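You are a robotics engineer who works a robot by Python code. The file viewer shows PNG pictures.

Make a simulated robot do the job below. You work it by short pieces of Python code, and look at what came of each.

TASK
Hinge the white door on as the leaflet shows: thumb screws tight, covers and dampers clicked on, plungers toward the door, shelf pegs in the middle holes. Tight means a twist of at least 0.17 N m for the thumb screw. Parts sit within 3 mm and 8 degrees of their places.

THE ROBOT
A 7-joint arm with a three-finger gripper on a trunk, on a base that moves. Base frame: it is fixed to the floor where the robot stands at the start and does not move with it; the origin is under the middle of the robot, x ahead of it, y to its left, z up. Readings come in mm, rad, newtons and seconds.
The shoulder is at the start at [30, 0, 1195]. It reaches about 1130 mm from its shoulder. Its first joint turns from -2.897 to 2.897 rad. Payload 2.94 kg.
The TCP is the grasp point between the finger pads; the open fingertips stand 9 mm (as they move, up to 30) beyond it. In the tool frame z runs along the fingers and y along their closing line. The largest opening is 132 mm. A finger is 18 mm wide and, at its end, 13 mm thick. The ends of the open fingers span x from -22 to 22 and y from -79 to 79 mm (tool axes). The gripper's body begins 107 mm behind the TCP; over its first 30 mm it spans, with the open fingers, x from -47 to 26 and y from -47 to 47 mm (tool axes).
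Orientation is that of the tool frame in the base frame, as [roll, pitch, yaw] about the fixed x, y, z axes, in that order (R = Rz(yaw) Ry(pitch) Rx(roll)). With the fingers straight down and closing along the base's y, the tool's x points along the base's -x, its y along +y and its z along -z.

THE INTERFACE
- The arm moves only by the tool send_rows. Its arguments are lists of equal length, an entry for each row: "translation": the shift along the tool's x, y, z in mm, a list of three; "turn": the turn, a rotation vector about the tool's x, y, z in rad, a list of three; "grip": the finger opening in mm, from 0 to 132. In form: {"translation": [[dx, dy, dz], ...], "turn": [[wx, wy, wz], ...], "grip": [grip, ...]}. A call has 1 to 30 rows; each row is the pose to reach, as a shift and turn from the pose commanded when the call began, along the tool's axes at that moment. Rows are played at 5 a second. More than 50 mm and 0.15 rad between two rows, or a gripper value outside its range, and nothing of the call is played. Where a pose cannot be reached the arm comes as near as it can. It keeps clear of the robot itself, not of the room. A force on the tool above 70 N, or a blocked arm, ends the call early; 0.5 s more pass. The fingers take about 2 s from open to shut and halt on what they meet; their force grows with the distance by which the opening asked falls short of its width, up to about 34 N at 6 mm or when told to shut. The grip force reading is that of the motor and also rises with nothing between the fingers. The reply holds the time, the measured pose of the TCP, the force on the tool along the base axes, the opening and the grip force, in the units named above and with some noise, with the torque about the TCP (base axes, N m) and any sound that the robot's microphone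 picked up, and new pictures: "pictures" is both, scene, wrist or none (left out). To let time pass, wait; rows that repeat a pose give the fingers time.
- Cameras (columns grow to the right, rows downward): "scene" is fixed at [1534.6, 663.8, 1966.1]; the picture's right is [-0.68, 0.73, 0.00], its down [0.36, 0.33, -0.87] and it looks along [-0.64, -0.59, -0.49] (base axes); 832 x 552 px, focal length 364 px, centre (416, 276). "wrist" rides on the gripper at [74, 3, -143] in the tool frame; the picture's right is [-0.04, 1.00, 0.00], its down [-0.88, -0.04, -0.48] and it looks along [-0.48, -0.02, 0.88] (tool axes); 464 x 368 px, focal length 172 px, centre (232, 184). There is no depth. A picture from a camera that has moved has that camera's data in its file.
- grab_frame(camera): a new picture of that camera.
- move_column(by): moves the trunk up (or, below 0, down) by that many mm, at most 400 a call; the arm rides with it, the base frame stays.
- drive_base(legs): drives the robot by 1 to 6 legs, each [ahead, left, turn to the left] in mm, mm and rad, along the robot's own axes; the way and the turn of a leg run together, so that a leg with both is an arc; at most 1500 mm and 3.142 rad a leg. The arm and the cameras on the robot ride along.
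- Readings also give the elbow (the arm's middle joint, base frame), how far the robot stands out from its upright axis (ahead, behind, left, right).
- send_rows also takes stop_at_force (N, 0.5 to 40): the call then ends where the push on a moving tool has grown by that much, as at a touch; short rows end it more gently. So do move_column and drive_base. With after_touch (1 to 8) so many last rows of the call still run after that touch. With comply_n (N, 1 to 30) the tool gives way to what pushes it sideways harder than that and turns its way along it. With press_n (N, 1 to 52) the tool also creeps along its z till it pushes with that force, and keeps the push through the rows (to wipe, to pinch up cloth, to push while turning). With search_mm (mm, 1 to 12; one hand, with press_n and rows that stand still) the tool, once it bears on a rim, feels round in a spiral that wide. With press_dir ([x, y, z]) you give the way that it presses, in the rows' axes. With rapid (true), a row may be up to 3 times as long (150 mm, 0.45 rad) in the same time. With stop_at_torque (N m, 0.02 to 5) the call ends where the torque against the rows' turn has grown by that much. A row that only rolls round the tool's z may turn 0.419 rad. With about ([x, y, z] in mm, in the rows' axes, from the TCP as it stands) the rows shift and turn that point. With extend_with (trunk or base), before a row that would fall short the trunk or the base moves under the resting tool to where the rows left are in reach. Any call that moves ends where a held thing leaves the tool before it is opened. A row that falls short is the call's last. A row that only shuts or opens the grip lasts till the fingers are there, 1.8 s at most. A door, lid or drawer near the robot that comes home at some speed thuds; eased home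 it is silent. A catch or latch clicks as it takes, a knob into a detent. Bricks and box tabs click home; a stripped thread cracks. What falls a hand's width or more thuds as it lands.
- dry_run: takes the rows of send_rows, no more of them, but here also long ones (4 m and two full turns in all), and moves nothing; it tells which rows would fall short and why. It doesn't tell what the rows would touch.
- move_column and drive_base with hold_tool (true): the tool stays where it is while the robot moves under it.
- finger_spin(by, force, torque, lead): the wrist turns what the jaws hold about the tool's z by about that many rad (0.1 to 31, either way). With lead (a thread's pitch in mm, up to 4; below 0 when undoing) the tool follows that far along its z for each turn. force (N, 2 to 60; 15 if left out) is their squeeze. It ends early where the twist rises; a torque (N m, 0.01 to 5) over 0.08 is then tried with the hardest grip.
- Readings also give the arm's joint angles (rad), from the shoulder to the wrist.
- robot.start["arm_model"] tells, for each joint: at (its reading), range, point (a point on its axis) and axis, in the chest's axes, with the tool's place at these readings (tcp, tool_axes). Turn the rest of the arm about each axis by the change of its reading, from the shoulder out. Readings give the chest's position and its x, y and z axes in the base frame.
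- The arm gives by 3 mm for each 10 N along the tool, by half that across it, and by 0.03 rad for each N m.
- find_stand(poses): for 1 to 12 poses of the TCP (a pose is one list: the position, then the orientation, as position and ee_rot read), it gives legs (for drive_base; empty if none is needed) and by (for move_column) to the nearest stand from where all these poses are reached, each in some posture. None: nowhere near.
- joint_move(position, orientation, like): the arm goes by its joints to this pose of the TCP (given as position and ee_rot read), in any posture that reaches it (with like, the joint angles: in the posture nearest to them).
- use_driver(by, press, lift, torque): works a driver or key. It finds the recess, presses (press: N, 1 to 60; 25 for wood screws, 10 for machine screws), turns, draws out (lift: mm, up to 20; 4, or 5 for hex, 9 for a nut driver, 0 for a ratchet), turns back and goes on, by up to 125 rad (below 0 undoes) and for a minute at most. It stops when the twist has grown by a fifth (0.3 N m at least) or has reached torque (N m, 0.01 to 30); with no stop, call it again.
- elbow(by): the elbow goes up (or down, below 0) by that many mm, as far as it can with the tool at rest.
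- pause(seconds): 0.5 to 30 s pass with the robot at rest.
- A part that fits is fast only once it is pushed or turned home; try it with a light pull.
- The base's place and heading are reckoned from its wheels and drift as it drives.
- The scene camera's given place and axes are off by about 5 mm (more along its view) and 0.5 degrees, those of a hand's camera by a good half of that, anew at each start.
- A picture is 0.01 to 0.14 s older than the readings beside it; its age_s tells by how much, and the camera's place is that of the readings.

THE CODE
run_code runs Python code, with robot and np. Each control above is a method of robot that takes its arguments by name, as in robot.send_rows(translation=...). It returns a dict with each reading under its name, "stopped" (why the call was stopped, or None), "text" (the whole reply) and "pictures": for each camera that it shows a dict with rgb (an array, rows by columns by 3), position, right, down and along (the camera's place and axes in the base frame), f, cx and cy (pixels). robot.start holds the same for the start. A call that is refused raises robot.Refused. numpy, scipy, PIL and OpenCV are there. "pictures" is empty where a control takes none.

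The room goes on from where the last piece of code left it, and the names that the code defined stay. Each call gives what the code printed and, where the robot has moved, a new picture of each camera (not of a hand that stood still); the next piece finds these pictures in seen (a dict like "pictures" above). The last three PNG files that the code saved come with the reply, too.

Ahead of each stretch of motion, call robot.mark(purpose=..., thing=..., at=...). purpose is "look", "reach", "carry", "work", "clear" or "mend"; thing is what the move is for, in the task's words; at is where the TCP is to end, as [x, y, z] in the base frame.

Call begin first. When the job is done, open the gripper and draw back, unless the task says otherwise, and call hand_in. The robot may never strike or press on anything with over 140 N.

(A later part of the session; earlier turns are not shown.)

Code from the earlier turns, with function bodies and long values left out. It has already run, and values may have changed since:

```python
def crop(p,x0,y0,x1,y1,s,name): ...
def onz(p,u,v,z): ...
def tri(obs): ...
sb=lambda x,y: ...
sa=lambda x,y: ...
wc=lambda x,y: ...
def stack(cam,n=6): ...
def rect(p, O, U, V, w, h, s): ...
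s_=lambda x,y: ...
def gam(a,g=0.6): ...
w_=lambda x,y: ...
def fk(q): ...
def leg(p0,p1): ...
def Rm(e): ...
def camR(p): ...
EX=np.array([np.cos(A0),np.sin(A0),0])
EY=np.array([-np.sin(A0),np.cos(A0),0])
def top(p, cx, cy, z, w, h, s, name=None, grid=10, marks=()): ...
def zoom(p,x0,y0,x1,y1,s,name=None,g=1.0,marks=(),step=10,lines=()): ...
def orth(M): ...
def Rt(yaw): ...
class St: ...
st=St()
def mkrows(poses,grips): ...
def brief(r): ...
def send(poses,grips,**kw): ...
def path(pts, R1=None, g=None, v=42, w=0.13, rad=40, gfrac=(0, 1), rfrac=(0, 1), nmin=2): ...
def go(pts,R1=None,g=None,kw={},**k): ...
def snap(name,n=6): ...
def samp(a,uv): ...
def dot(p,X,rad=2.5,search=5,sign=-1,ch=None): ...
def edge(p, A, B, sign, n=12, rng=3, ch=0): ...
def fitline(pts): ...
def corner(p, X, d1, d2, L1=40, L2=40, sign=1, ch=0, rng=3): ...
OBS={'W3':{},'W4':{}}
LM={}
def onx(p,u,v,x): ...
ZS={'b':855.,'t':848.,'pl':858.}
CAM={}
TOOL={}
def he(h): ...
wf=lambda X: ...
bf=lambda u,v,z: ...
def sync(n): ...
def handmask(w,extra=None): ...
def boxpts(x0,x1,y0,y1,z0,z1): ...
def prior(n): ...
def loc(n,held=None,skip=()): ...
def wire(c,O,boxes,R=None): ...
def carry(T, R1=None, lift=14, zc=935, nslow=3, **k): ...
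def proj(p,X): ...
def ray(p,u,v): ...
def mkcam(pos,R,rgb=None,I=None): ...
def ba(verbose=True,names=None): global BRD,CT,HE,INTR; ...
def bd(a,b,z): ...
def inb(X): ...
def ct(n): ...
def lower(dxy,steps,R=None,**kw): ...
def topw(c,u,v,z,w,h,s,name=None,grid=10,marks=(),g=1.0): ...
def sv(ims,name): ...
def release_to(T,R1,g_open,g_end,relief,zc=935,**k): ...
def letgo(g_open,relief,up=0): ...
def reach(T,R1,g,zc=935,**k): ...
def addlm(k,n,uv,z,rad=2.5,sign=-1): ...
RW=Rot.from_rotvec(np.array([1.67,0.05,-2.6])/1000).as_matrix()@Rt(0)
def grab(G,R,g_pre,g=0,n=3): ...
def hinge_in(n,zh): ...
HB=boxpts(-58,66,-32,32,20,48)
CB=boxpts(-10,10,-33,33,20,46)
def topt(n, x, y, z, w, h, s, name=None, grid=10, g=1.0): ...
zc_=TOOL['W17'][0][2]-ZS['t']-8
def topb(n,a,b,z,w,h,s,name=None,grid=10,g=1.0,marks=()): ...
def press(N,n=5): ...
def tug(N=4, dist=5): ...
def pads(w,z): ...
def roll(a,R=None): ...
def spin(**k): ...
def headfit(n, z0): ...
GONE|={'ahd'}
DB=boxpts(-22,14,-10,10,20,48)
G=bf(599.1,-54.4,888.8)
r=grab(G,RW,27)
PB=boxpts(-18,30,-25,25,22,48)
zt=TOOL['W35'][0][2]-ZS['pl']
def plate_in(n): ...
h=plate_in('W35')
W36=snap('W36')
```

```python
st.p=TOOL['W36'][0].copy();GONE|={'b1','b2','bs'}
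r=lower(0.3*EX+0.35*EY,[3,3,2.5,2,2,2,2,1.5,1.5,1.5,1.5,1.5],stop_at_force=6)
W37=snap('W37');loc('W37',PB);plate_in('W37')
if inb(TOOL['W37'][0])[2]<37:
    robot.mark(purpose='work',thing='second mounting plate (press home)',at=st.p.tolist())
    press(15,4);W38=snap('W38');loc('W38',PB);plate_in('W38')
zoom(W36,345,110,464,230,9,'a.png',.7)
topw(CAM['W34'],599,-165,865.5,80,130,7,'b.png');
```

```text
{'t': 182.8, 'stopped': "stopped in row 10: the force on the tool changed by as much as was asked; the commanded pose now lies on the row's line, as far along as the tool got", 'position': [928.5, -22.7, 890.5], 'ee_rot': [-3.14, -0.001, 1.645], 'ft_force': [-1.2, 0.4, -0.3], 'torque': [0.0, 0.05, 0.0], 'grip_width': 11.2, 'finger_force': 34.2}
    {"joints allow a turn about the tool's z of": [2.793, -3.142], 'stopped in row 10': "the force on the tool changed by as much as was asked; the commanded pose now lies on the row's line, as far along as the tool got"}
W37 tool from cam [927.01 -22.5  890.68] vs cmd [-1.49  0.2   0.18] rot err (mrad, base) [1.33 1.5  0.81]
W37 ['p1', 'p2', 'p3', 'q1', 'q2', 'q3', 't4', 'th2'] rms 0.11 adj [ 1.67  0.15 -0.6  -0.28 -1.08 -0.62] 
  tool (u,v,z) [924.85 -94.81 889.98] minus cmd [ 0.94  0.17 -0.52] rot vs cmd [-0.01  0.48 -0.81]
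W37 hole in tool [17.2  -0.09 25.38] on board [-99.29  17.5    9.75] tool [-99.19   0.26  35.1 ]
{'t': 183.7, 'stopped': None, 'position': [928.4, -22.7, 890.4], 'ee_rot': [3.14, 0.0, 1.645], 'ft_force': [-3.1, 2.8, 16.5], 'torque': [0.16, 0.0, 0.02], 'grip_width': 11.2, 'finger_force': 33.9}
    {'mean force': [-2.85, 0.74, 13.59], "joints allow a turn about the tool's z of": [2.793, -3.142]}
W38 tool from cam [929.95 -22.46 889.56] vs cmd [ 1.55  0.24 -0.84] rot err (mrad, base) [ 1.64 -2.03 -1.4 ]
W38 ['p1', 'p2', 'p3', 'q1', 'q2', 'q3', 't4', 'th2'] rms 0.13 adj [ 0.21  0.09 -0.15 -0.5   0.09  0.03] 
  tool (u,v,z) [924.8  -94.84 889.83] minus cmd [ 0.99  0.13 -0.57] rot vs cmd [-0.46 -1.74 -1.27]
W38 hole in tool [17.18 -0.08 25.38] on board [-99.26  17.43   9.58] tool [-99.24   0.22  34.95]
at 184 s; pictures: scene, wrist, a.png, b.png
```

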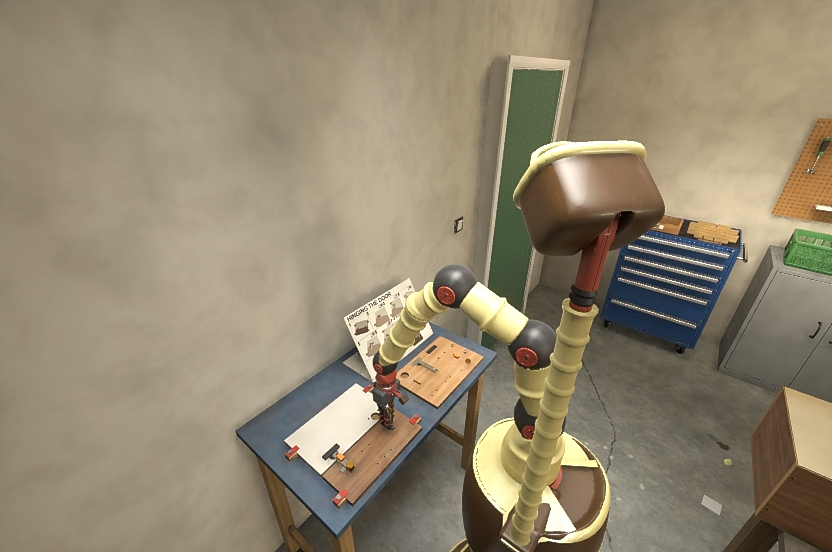

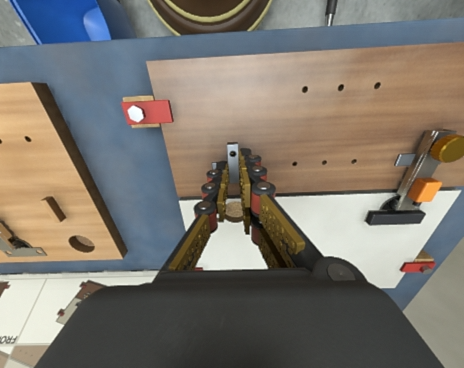

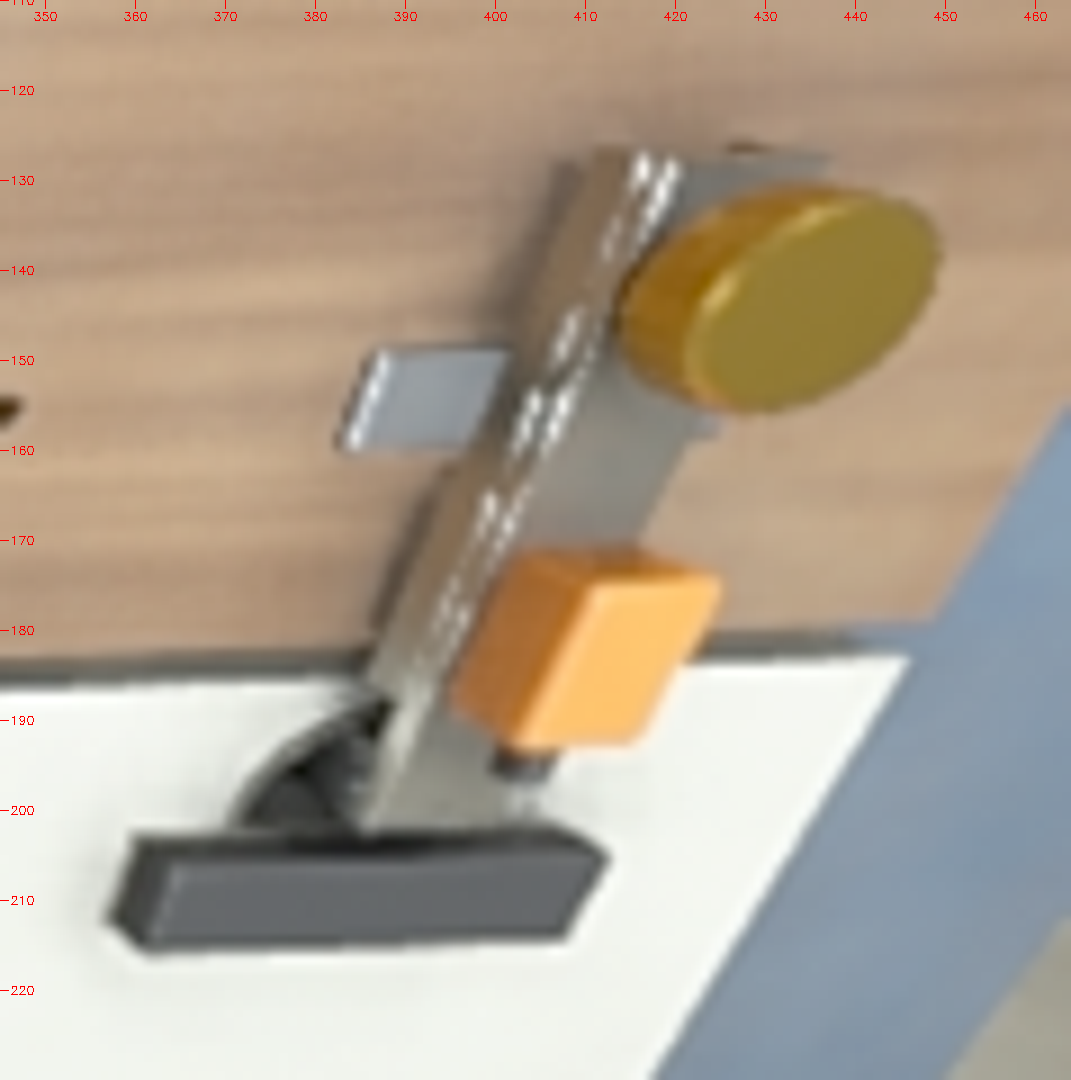

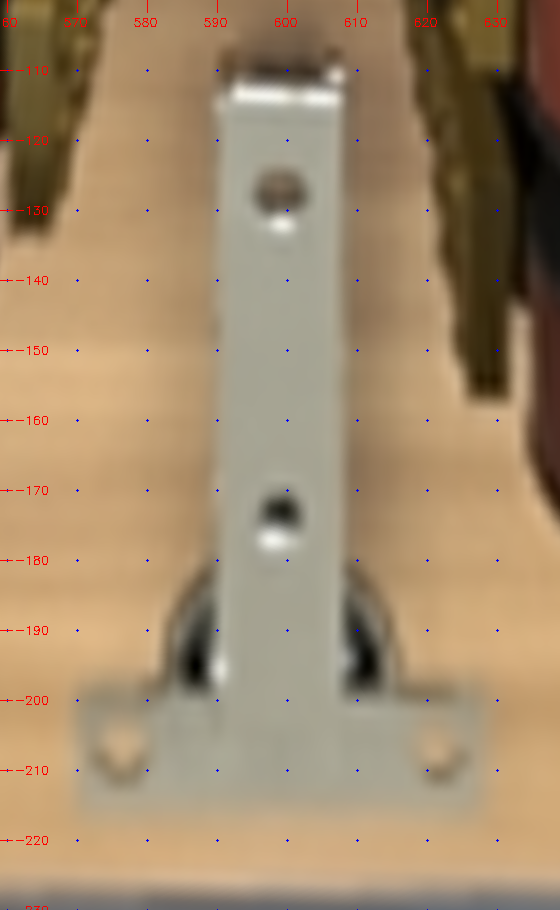

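```python
c=CAM['W36']
for z in (24,26,28): print(z,inb(onz(c,435.3,143.8,ZS['b']+z)))
st.p=TOOL['W38'][0]-[0,0,6.8]
robot.mark(purpose='clear',thing='second mounting plate',at=(st.p+[0,0,7.3]).tolist())
letgo(24,7.3)
G=bf(599.0,-177.6,887.6)
robot.mark(purpose='reach',thing='second hinge',at=G.tolist())
reach(G+[0,0,14],RW,32)
W39=snap('W39');loc('W39')
topw(CAM['W39'],599,-170,865.5,76,140,7.5,'a.png');
```

```text
24 [102.63  17.73  24.  ]
26 [100.3   18.39  26.  ]
28 [97.97 19.05 28.  ]
{'t': 184.8, 'stopped': None, 'position': [930.8, -21.6, 891.0], 'ee_rot': [3.141, -0.002, 1.645], 'ft_force': [0.1, 0.0, 0.1], 'torque': [0.02, 0.01, -0.01], 'grip_width': 24.0, 'finger_force': 0.1}
    {"joints allow a turn about the tool's z of": [2.793, -3.142]}
{'t': 188.3, 'stopped': None, 'position': [610.6, -129.1, 902.6], 'ee_rot': [3.141, -0.002, 1.645], 'ft_force': [-0.1, -0.3, 0.4], 'torque': [-0.01, -0.03, -0.04], 'grip_width': 30.7, 'finger_force': 0.0}
    {"joints allow a turn about the tool's z of": [3.316, -2.443]}
W39 tool from cam [ 610.88 -128.65  901.15] vs cmd [-0.14  1.74 -0.45] rot err (mrad, base) [ 3.08 -1.61  1.16]
W39 ['t1', 'th1', 'th2', 'tc1', 'tc2', 'ts1'] rms 0.37 adj [ 0.38  0.24  0.05  0.5  -0.14  1.96] 
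  tool (u,v,z) [ 599.24 -175.86  901.93] minus cmd [0.24 1.74 0.33] rot vs cmd [ 2.23 -1.19  1.94]
at 188 s; pictures: scene, wrist, a.png
```

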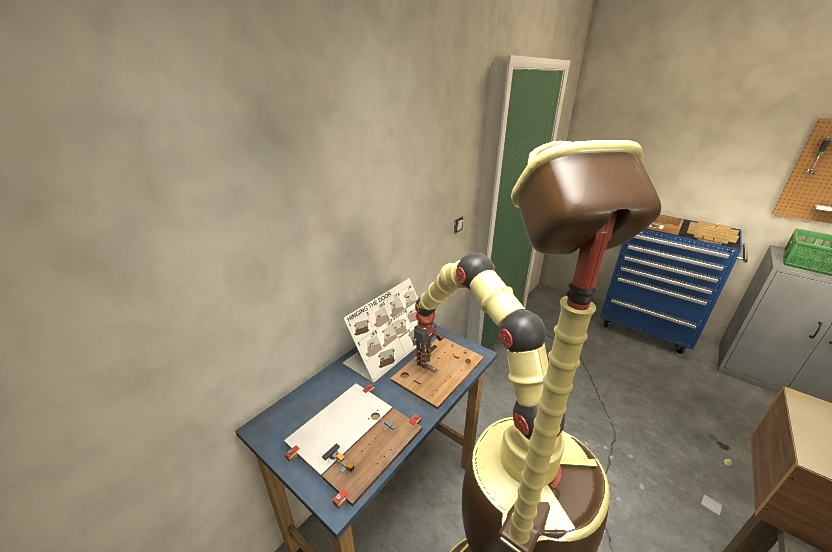

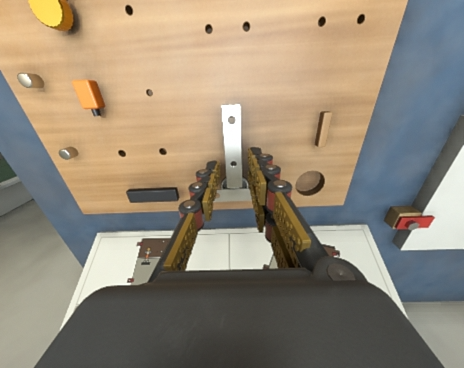

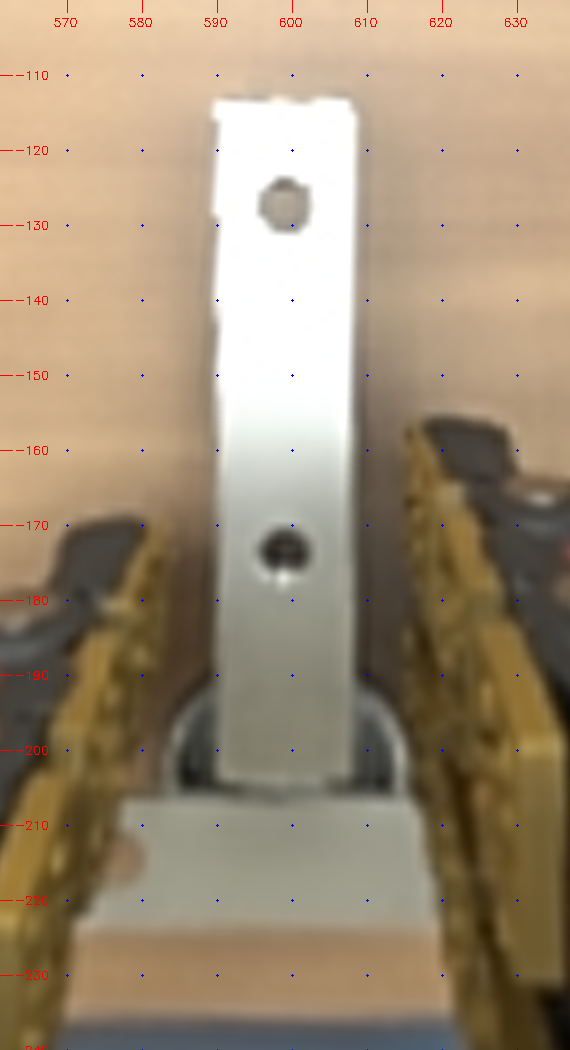

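```python
addlm('th3','W39',(209,29),'t',3);addlm('th4','W39',(246.5,26.5),'t',3);addlm('td1','W39',(149.5,92.5),'t',3)
st.p=TOOL['W39'][0].copy()
G=bf(599.0,-177.6,887.8)
r=grab(G,RW,32)
W40=snap('W40');loc('W40',HB)
zh=TOOL['W40'][0][2]-865.5;hinge_in('W40',zh)
assert 16.5<r['grip_width']<19 and r['finger_force']>25
d=dot(ct('W40'),[4.3,0,zh],3)[1]
st.p=TOOL['W40'][0].copy()
T=bd(-99.8-d[1],-28.1-d[0],35.4)
robot.mark(purpose='carry',thing='second hinge',at=T.tolist())
carry(T+[0,0,19],lift=16,zc=940)
W41=snap('W41');loc('W41',HB);hinge_in('W41',zh)
zoom(W41,170,90,300,230,8,'b.png',.8,marks=[proj(CAM['W41'],LM[k]) for k in LM])
topb('W41',-100,0,2.5,70,50,14,'a.png');
```

```text
th3 [582.77 -54.12 852.8 ] 60
th4 [615.22 -54.11 852.8 ] 60
td1 [517.85 -99.5  852.8 ] 40
{'t': 190.3, 'stopped': None, 'position': [612.3, -129.1, 888.5], 'ee_rot': [-3.141, -0.006, 1.645], 'ft_force': [0.3, -1.0, 0.9], 'torque': [-0.01, 0.03, -0.02], 'grip_width': 18.2, 'finger_force': 34.5}
    {'mean force': [0.28, -0.34, -0.11], "joints allow a turn about the tool's z of": [3.316, -2.443]}
W40 tool from cam [ 611.74 -131.15  887.85] vs cmd [ 0.72 -0.77  0.05] rot err (mrad, base) [ 0.29  0.64 -0.45]
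W40 ['t4', 't1', 'th1', 'th2', 'tc1', 'tc2', 'th3', 'th4', 'td1'] rms 0.33 adj [ 0.09 -0.66  0.33 -0.12 -0.32  2.28] 
  tool (u,v,z) [ 600.05 -178.09  888.5 ] minus cmd [ 1.05 -0.49  0.7 ] rot vs cmd [2.16 0.5  1.46]
W40 in tool [50.33  0.5  23.  ] [ 4.54  0.05 23.  ] 
  on board [-423.35  -33.46   10.81] [-423.74  -79.25   10.63] tool [-423.77  -83.88   33.62]
{'t': 194.2, 'stopped': None, 'position': [930.8, -57.5, 910.5], 'ee_rot': [-3.141, -0.006, 1.645], 'ft_force': [-0.2, 0.2, -1.0], 'torque': [0.02, -0.02, 0.03], 'grip_width': 18.2, 'finger_force': 33.6}
    {"joints allow a turn about the tool's z of": [2.793, -3.142]}
W41 tool from cam [929.33 -56.23 907.69] vs cmd [-1.92 -0.93 -1.59] rot err (mrad, base) [ 2.54 -1.06 -2.48]
W41 ['p1', 'p2', 'p3', 'q1', 'q2', 'q3', 't4', 'th2'] rms 0.10 adj [-0.48 -0.18 -0.36 -1.44  1.08  0.81] 
  tool (u,v,z) [ 922.31 -129.31  908.74] minus cmd [-1.8  -1.61 -0.54] rot vs cmd [ 1.97  1.04 -1.03]
W41 in tool [51.96  0.79 23.  ] [ 4.51 -0.   23.  ] 
  on board [-100.81   17.8    31.04] [-101.66  -29.66   30.87] tool [-101.64  -34.25   53.86]
at 194 s; pictures: scene, wrist, b.png, a.png
```

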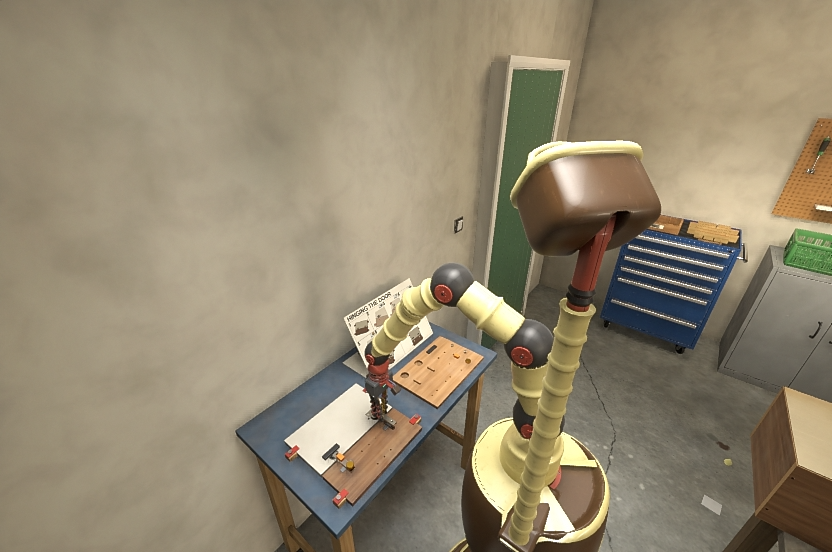

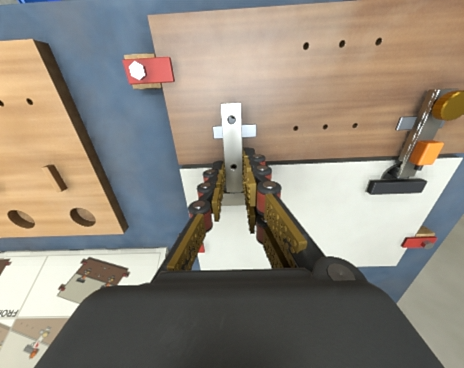

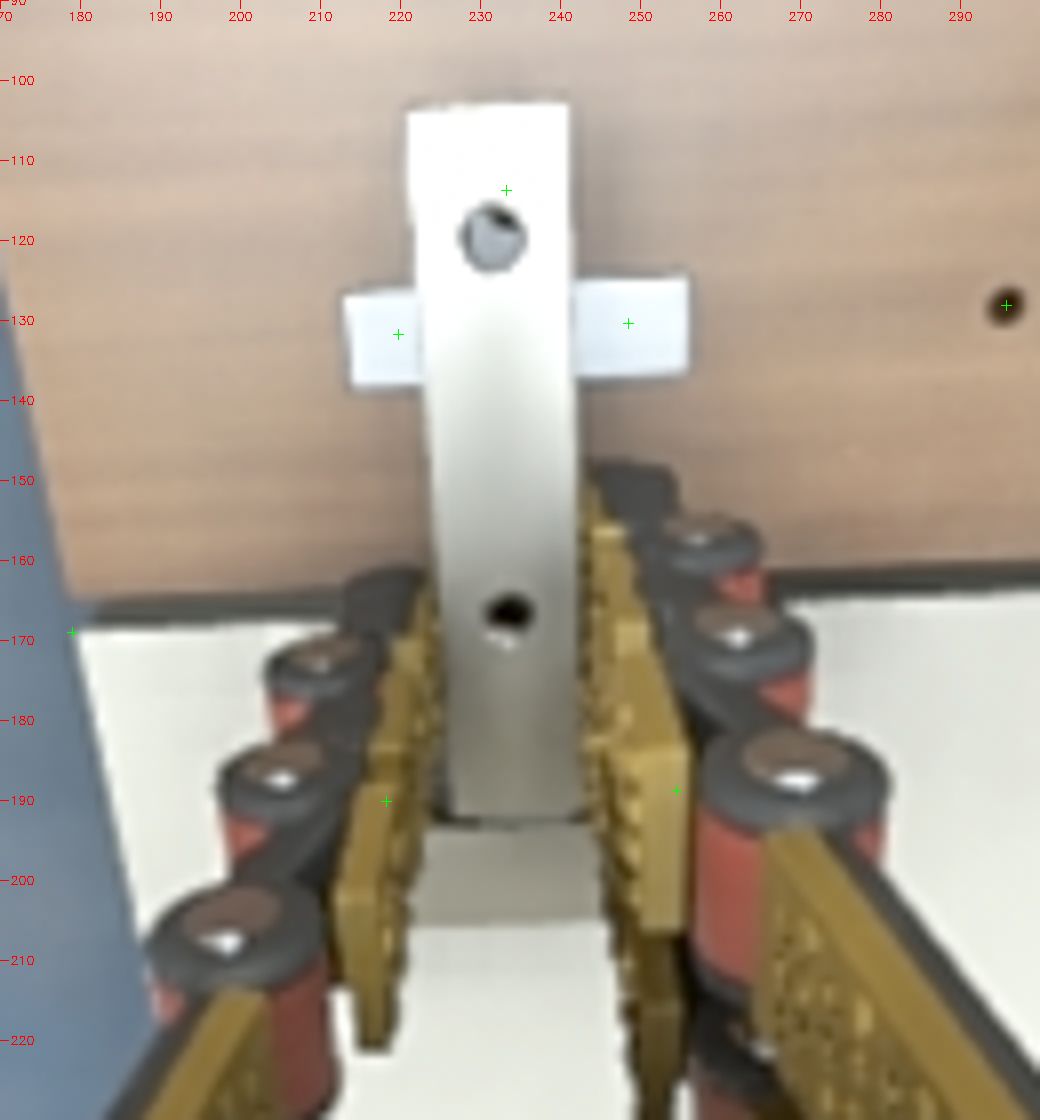

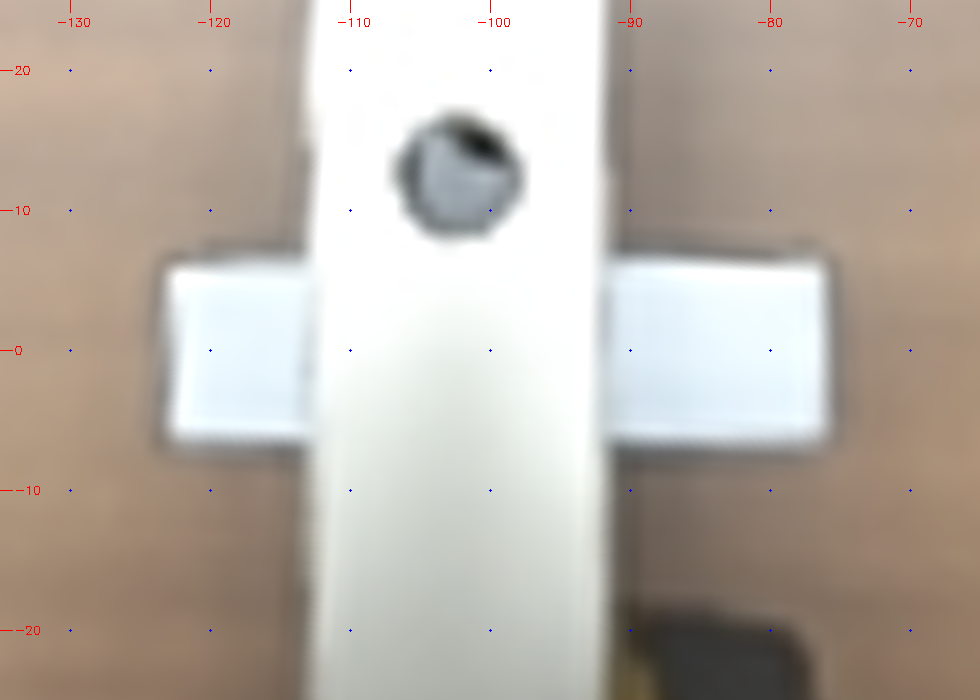

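```python
st.p=TOOL['W41'][0].copy()
r=lower(1.7*EX+1.4*EY,[2,2.5,2.5,2,2,2,2,2,1.5,1.5,1.5,1.5,1.5],stop_at_force=6)
W42=snap('W42');loc('W42',HB);hinge_in('W42',zh)
if inb(TOOL['W42'][0])[2]<37:
    robot.mark(purpose='work',thing='second hinge (press home)',at=st.p.tolist())
    press(13,4);W43=snap('W43');loc('W43',HB);hinge_in('W43',zh)
zoom(W42,170,90,300,230,8,'b.png',.8,marks=[proj(CAM['W42'],LM[k]) for k in LM])
topw(CAM['W39'],494,-214,860.7,90,50,12,'a.png');
```

```text
{'t': 196.9, 'stopped': "stopped in row 11: the force on the tool changed by as much as was asked; the commanded pose now lies on the row's line, as far along as the tool got", 'position': [932.8, -55.7, 889.7], 'ee_rot': [-3.139, -0.006, 1.643], 'ft_force': [0.4, 0.0, -0.3], 'torque': [-0.01, 0.05, -0.04], 'grip_width': 18.2, 'finger_force': 33.9}
    {"joints allow a turn about the tool's z of": [2.793, -3.142], 'stopped in row 11': "the force on the tool changed by as much as was asked; the commanded pose now lies on the row's line, as far along as the tool got"}
W42 tool from cam [931.45 -56.27 890.21] vs cmd [-1.35 -0.57  0.51] rot err (mrad, base) [ 2.23  2.75 -0.25]
W42 ['p1', 'p2', 'p3', 'q1', 'q2', 'q3', 't4', 'th2'] rms 0.12 adj [-0.22  0.6   0.31 -0.75 -0.31  0.03] 
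  tool (u,v,z) [ 924.76 -127.83  890.26] minus cmd [-0.87  0.38  0.56] rot vs cmd [ 2.43  2.56 -1.69]
W42 in tool [51.85 -0.55 23.  ] [ 4.52 -0.13 23.  ] 
  on board [-99.72  19.18  12.59] [-99.37 -28.14  12.39] tool [-99.2  -32.76  35.37]
{'t': 197.9, 'stopped': None, 'position': [932.7, -55.6, 889.6], 'ee_rot': [-3.141, -0.006, 1.643], 'ft_force': [-0.4, 2.8, 11.4], 'torque': [-0.12, -0.03, -0.09], 'grip_width': 18.2, 'finger_force': 33.4}
    {'mean force': [-0.68, 1.83, 10.76], "joints allow a turn about the tool's z of": [2.793, -3.142]}
W43 tool from cam [931.18 -55.15 891.05] vs cmd [-1.52  0.45  1.45] rot err (mrad, base) [ 0.34  1.   -1.83]
W43 ['p1', 'p2', 'p3', 'q1', 'q2', 'q3', 't4', 'th2'] rms 0.11 adj [-0.11  0.15 -0.13 -0.9  -0.75  0.77] 
  tool (u,v,z) [ 924.69 -127.66  890.2 ] minus cmd [-0.84  0.44  0.6 ] rot vs cmd [ 1.41  0.25 -1.74]
W43 in tool [51.73 -0.6  23.  ] [ 4.5 -0.1 23. ] 
  on board [-99.78  19.2   12.47] [-99.35 -28.03  12.32] tool [-99.26 -32.6   35.31]
at 198 s; pictures: scene, wrist, b.png, a.png
```

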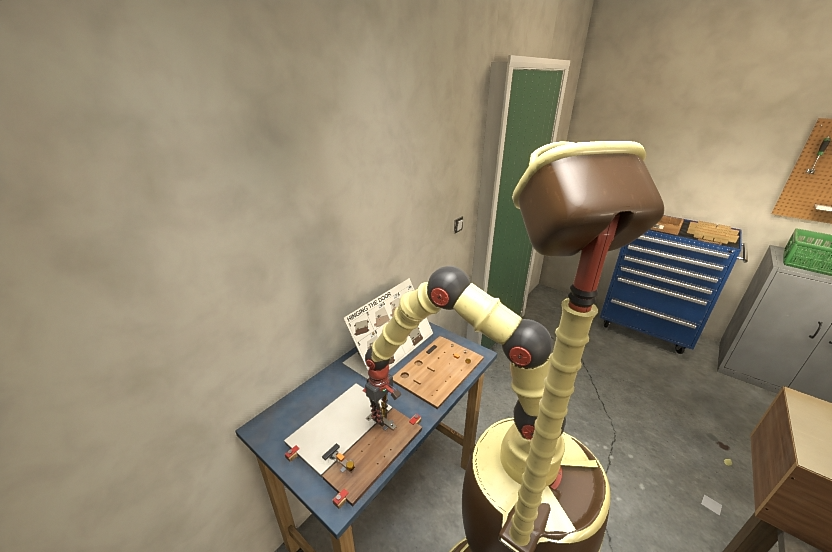

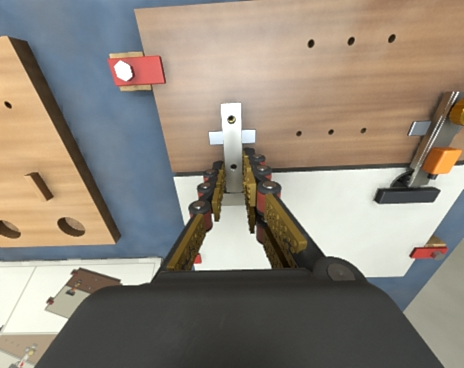

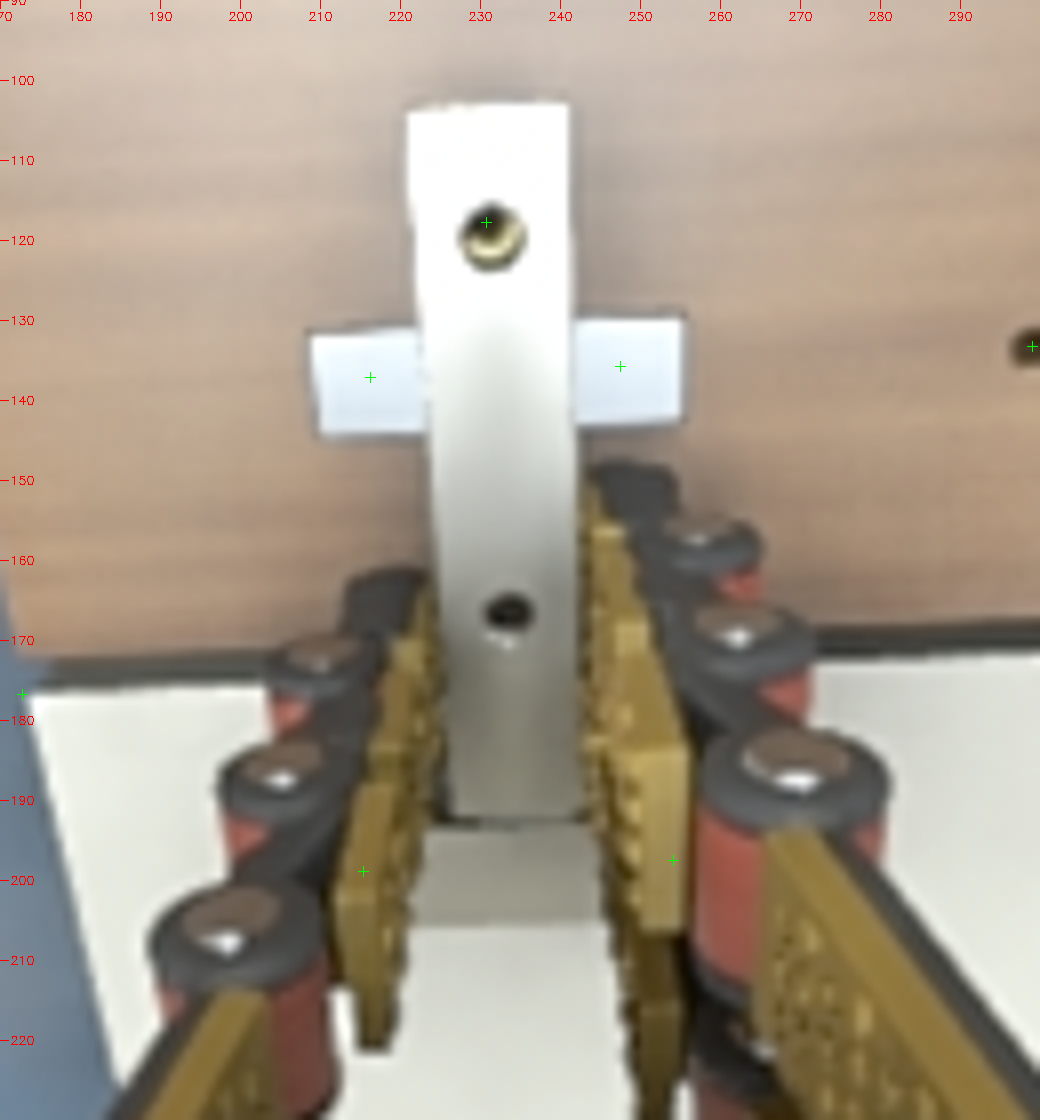

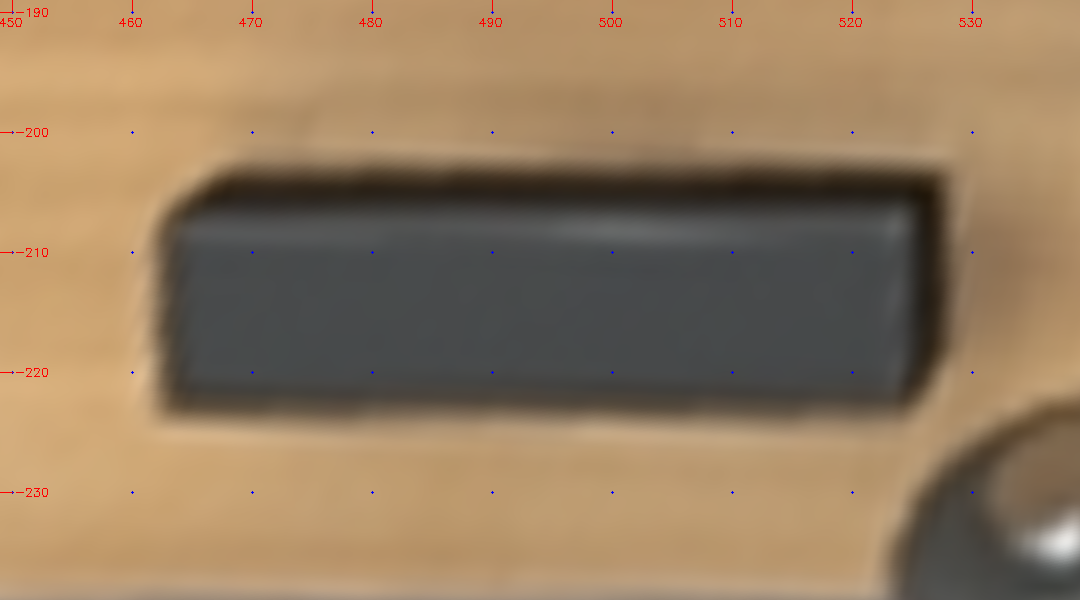

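```python
st.p=TOOL['W43'][0]-[0,0,4.8]
robot.mark(purpose='clear',thing='second hinge',at=(st.p+[0,0,5]).tolist())
letgo(30,5)
G=bf(493.7,-214.4,885.3)
robot.mark(purpose='reach',thing='second cover',at=G.tolist())
reach(G+[0,0,12],RW,76)
W44=snap('W44');loc('W44');ba(False);print(wf(TOOL['W44'][0]))
topw(CAM['W44'],494,-214,860.7,110,60,12,'a.png');
```

```text
{'t': 199.1, 'stopped': None, 'position': [931.4, -54.9, 888.8], 'ee_rot': [-3.141, -0.006, 1.643], 'ft_force': [-0.2, 0.5, 0.3], 'torque': [0.0, -0.02, -0.02], 'grip_width': 29.7, 'finger_force': 0.1}
    {"joints allow a turn about the tool's z of": [2.793, -3.142]}
{'t': 203.0, 'stopped': None, 'position': [510.4, -173.2, 896.8], 'ee_rot': [-3.141, -0.004, 1.645], 'ft_force': [0.9, 0.1, 0.4], 'torque': [0.01, -0.04, 0.0], 'grip_width': 76.3, 'finger_force': 0.1}
    {"joints allow a turn about the tool's z of": [3.491, -2.443]}
W44 tool from cam [ 509.41 -172.98  898.07] vs cmd [0.51 2.3  0.77] rot err (mrad, base) [-1.34  1.12  1.55]
W44 ['tc2', 'td1'] rms 0.74 adj [-1.87 -1.   -1.6  -1.17  0.68  0.39] 
  tool (u,v,z) [ 492.93 -213.15  895.84] minus cmd [-0.77  1.25 -1.46] rot vs cmd [-0.7   1.66  0.57]
HE [ 0.91 -0.39  0.31  7.92 -5.03  2.98] INTR [172.45  -0.01] BRD [1028.33  -15.26   75.73] {'b': 855.0, 't': 853.14, 'pl': 862.99, 'h': 868.54} cost 306.8
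[ 493.16 -212.74  895.54]
at 203 s; pictures: scene, wrist, a.png
```

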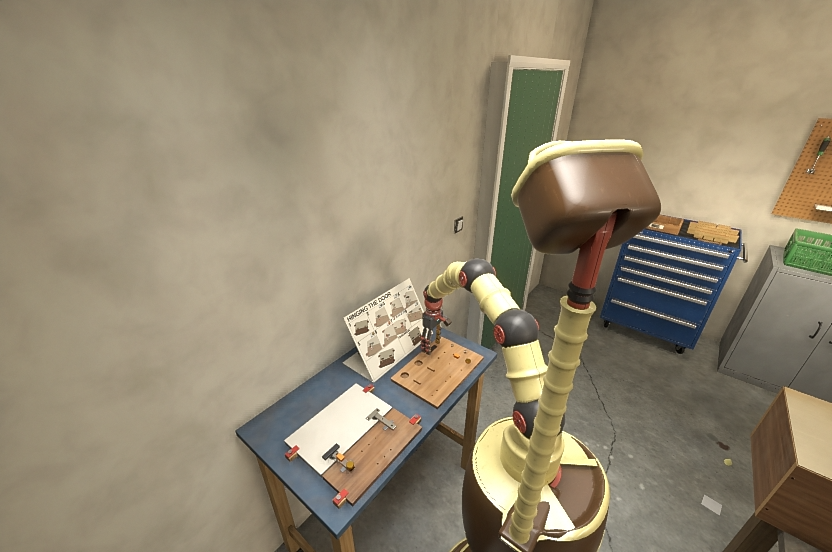

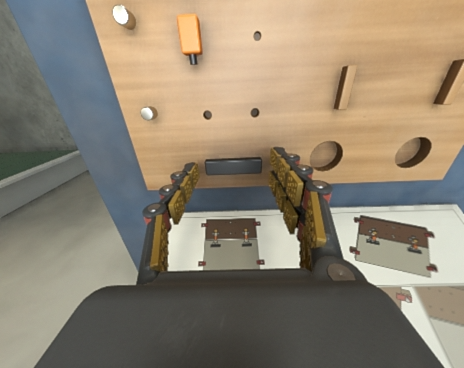

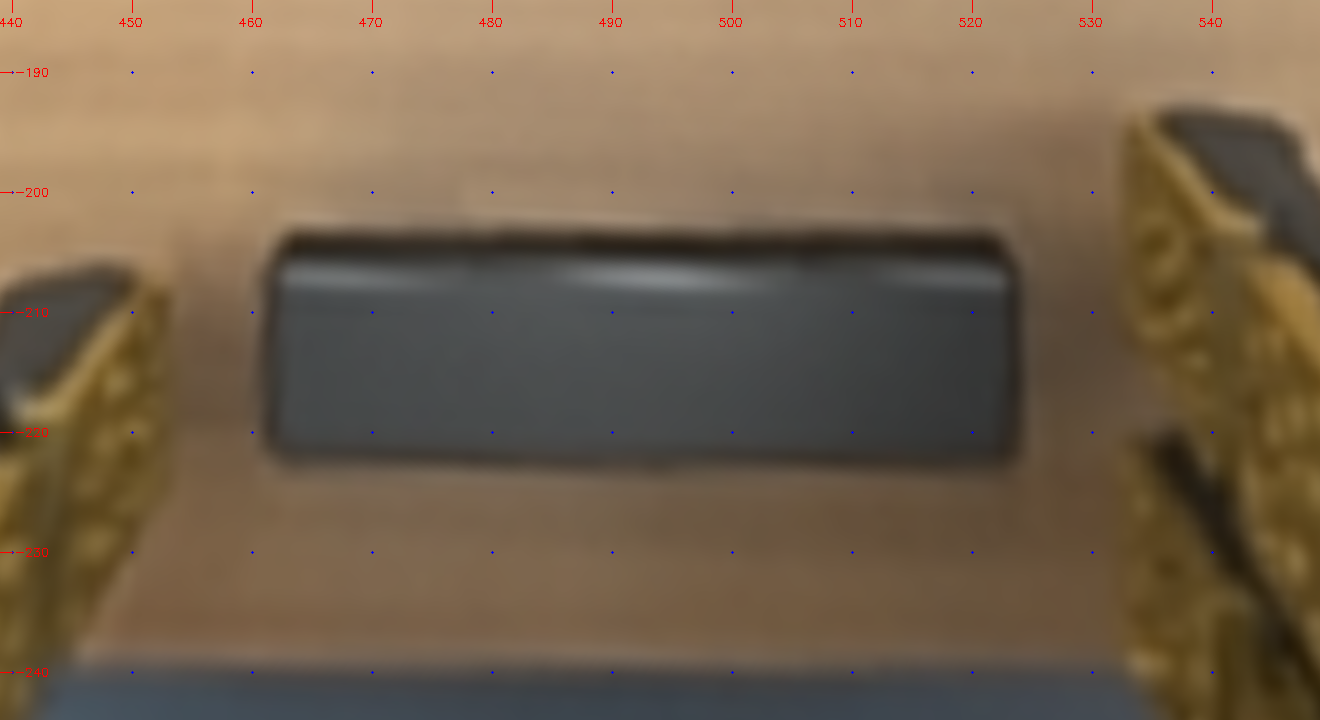

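```python
OBS.pop('W44')
st.p=bf(494.4,-212.3,897.1)
G=bf(493.7,-214.4,885.0)
r=grab(G,RW,76)
W45=snap('W45')
topt('W45',0,0,zc_,100,60,14,'a.png')
assert 62<r['grip_width']<65 and r['finger_force']>25
st.p=prior('W45')[0].copy();GONE|={'bc1','bc2'}
robot.mark(purpose='carry',thing='second cover',at=bd(-99.6,-76,33.7).tolist())
carry(bd(-99.6,-76,33.7+20),lift=16,zc=940)
W46=snap('W46');loc('W46',CB);print(inb(TOOL['W46'][0]))
topt('W46',0,0,zc_,100,60,14,'a.png')
topb('W46',-100,-30,12.8,90,140,8,'b.png',marks=[(-100,18),(-100,-28)])
topb('W46',-100,-70,2,90,60,14,'c.png',marks=[(-76,-76),(-124,-76)]);
```

```text
{'t': 205.1, 'stopped': None, 'position': [508.6, -177.0, 884.2], 'ee_rot': [3.14, -0.008, 1.645], 'ft_force': [0.6, 1.5, 3.7], 'torque': [0.02, 0.02, -0.04], 'grip_width': 63.5, 'finger_force': 33.3}
    {'mean force': [0.13, 1.02, 2.59], "joints allow a turn about the tool's z of": [3.491, -2.443]}
W45 tool from cam [ 508.85 -176.82  884.59] vs cmd [-0.05 -1.54 -0.41] rot err (mrad, base) [ 2.6  -0.79  1.06]
{'t': 209.6, 'stopped': None, 'position': [935.6, -99.0, 907.5], 'ee_rot': [3.14, -0.004, 1.645], 'ft_force': [0.1, 0.9, -0.3], 'torque': [0.03, -0.01, -0.02], 'grip_width': 63.5, 'finger_force': 32.9}
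    {"joints allow a turn about the tool's z of": [2.793, -3.142]}
W46 tool from cam [934.39 -99.5  908.63] vs cmd [-0.38 -0.92 -0.08] rot err (mrad, base) [ 0.67 -0.56 -0.7 ]
W46 ['p1', 'p2', 'p3', 't4'] rms 0.06 adj [-0.28  0.18  0.37 -0.22  0.69  0.31] 
  tool (u,v,z) [ 924.15 -171.6   908.43] minus cmd [-0.09 -0.49 -0.27] rot vs cmd [ 1.33 -0.26 -0.64]
[-99.69 -76.49  53.43]
at 210 s; pictures: scene, wrist, a.png, b.png, c.png
```

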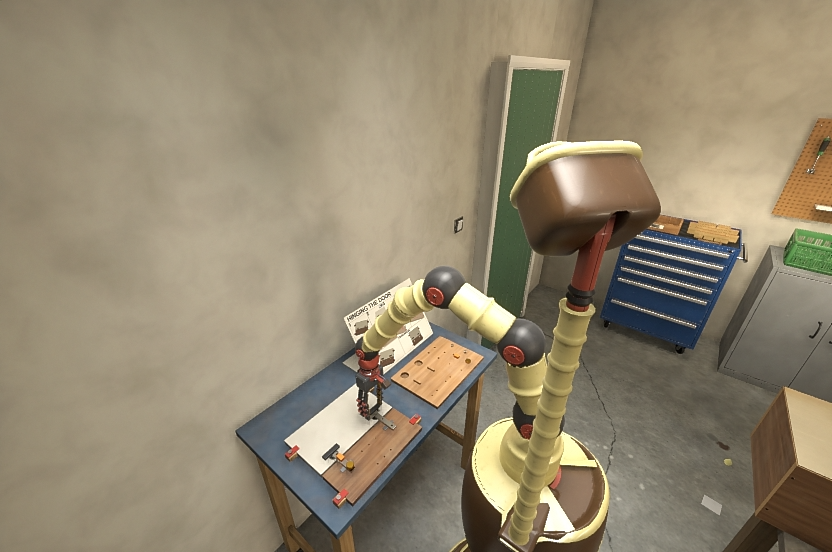

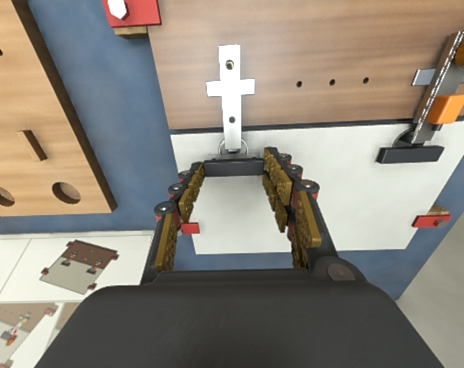

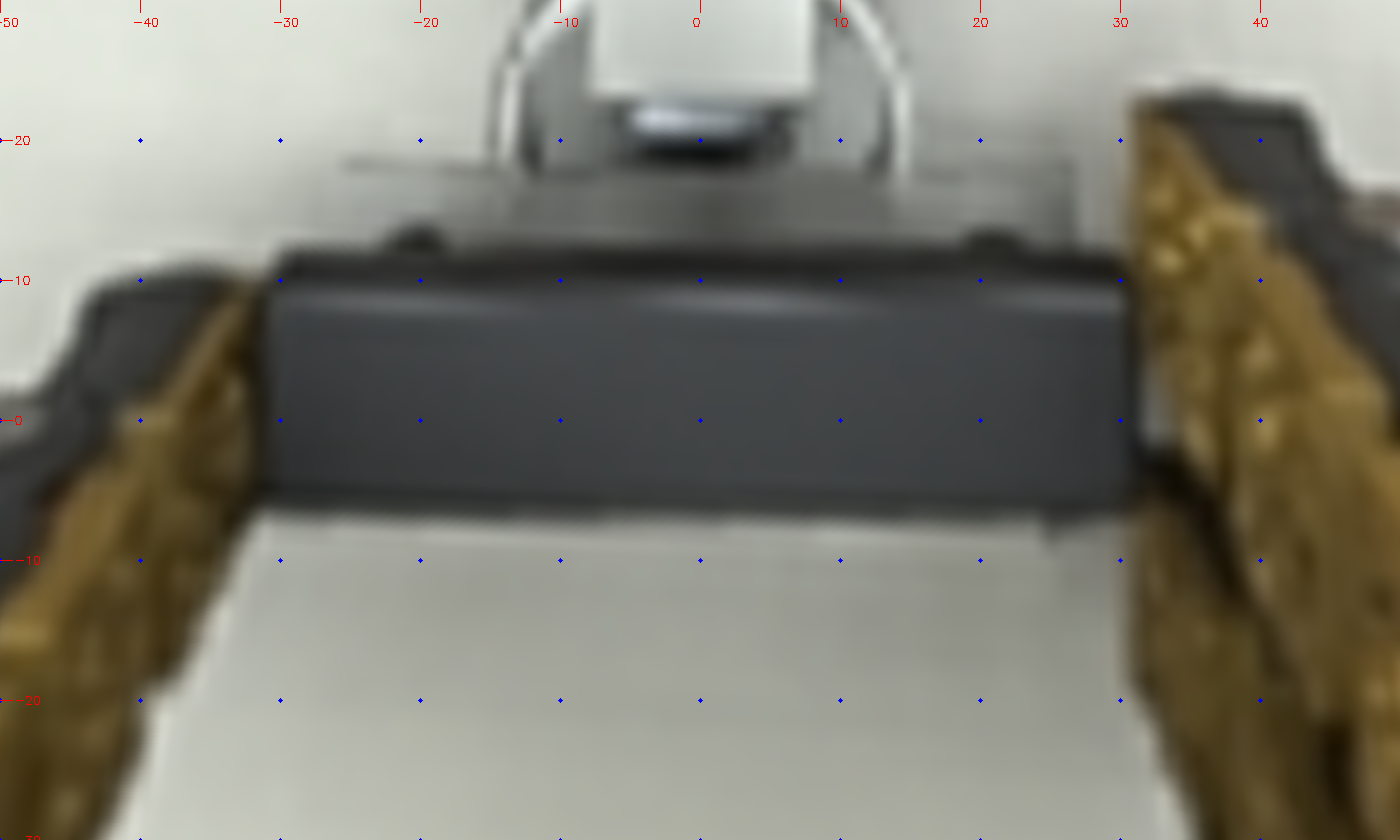

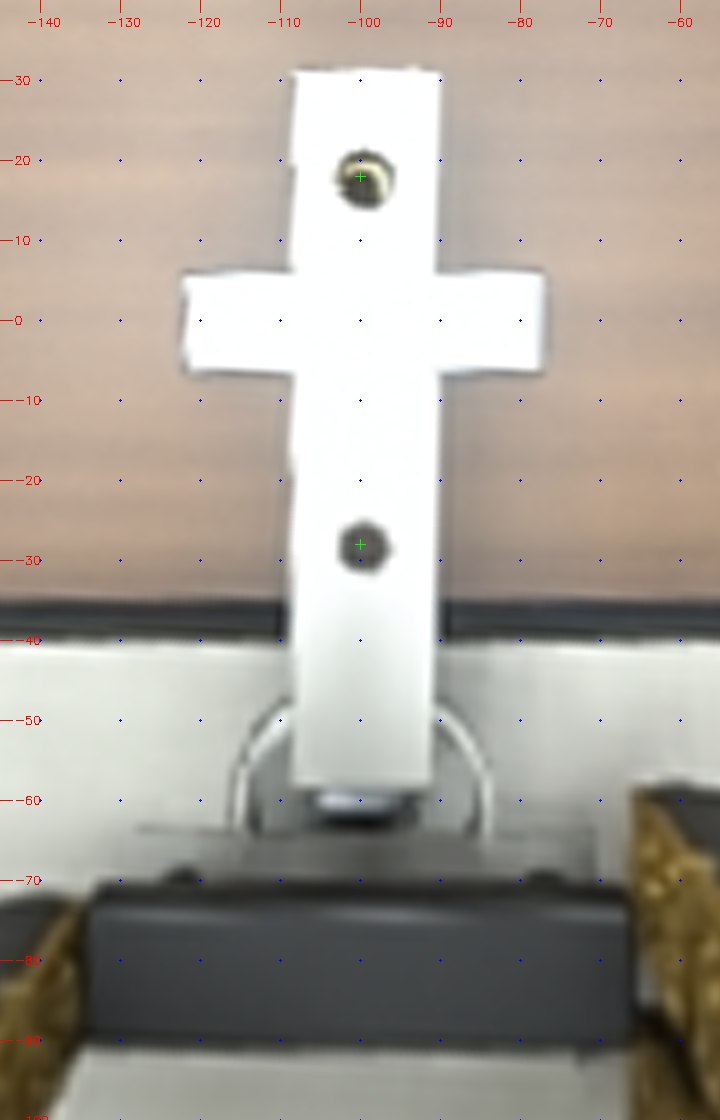

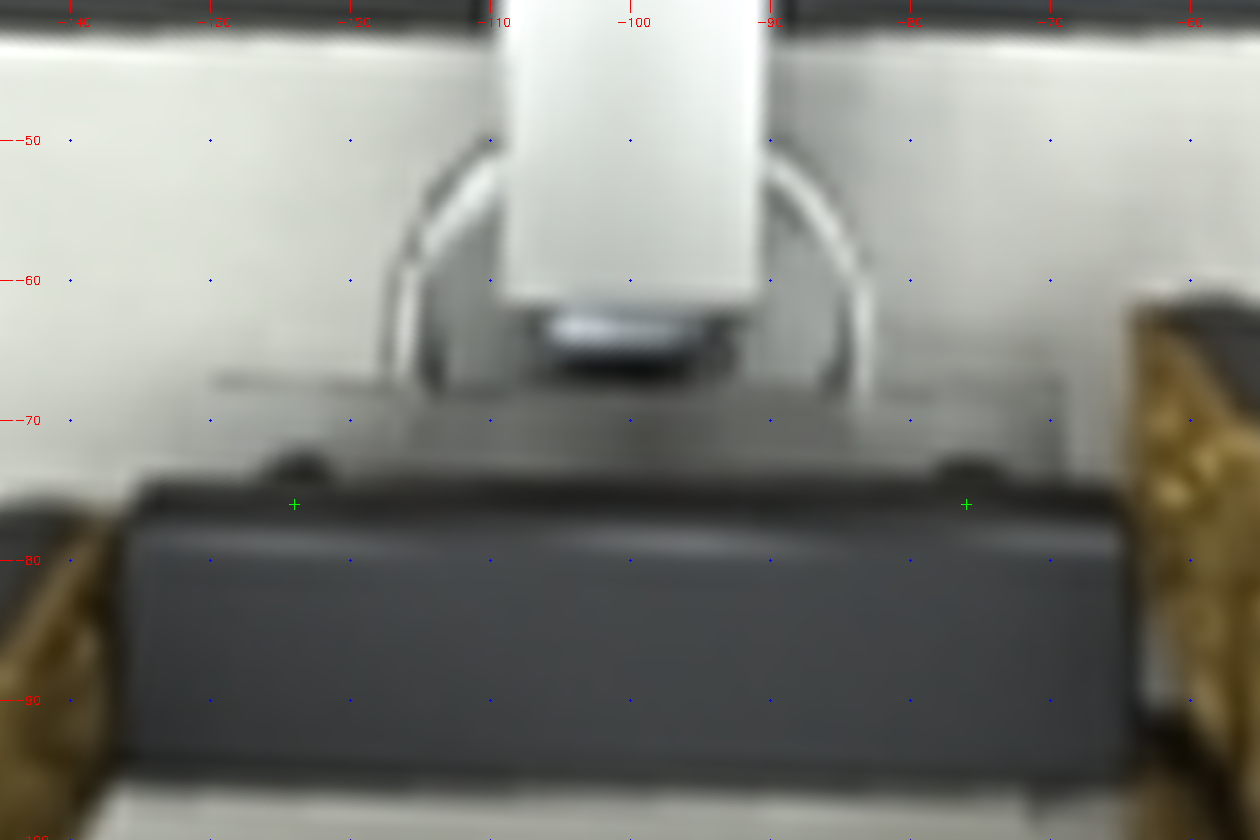

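```python
st.p=TOOL['W46'][0].copy()
r=lower(0.15*EX-1.0*EY,[3,3,2.5,2,2,2,2,2,1.5,1.5,1.5,1.5,1.5,1.5],stop_at_force=6)
W47=snap('W47');loc('W47',CB);print(inb(TOOL['W47'][0]))
if r.get('heard')=='snap' or inb(TOOL['W47'][0])[2]<37:
    robot.mark(purpose='work',thing='second cover (press home, light pull)',at=st.p.tolist())
    press(16,4);tug(5);W48=snap('W48');loc('W48',CB);print(inb(TOOL['W48'][0]))
topt('W47',0,0,zc_,100,60,14,'a.png')
topw(CAM['W29'],464,-39,868.3,50,50,12,'b.png');
```

```text
{'t': 212.4, 'stopped': "stopped in row 11: the force on the tool changed by as much as was asked; the commanded pose now lies on the row's line, as far along as the tool got", 'position': [934.3, -100.7, 888.4], 'ee_rot': [3.14, -0.004, 1.645], 'ft_force': [1.6, -2.8, -0.8], 'torque': [-0.02, -0.05, 0.01], 'grip_width': 63.5, 'finger_force': 32.7}
    {"joints allow a turn about the tool's z of": [2.793, -3.142], 'heard': 'snap', 'stopped in row 11': "the force on the tool changed by as much as was asked; the commanded pose now lies on the row's line, as far along as the tool got"}
W47 tool from cam [ 934.63 -100.14  889.85] vs cmd [0.33 0.56 1.45] rot err (mrad, base) [-1.07  0.76  1.1 ]
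W47 ['p1', 'p2', 'p3', 't4'] rms 0.07 adj [ 0.08  0.02 -0.04  0.26 -0.51 -0.1 ] 
  tool (u,v,z) [ 923.88 -172.91  889.09] minus cmd [0.27 0.28 0.69] rot vs cmd [ 0.95 -0.79 -0.15]
[-99.96 -77.8   34.08]
{'t': 213.4, 'stopped': None, 'position': [934.3, -100.7, 888.3], 'ee_rot': [3.14, -0.004, 1.645], 'ft_force': [0.7, 3.0, 18.3], 'torque': [0.09, -0.02, -0.03], 'grip_width': 63.5, 'finger_force': 32.8}
    {'mean force': [1.06, 0.61, 14.43], "joints allow a turn about the tool's z of": [2.793, -3.142]}
{'t': 214.3, 'stopped': None, 'position': [934.2, -100.6, 888.4], 'ee_rot': [3.141, 0.002, 1.645], 'ft_force': [2.2, -3.9, -5.7], 'torque': [-0.08, -0.06, -0.08], 'grip_width': 63.5, 'finger_force': 32.7}
    {'mean force': [3.25, -3.93, -4.85], "joints allow a turn about the tool's z of": [2.793, -3.142]}
W48 tool from cam [ 935.34 -100.13  889.46] vs cmd [ 1.04  0.57 -0.89] rot err (mrad, base) [-2.36 -2.43  0.38]
W48 ['p1', 'p2', 'p3', 't4'] rms 0.08 adj [-0.19  0.1   0.09  0.3  -0.51 -0.21] 
  tool (u,v,z) [ 923.92 -172.78  889.02] minus cmd [ 0.31  0.41 -1.33] rot vs cmd [-2.7  -2.12 -0.63]
[-99.92 -77.67  34.02]
at 214 s; pictures: scene, wrist, a.png, b.png
```

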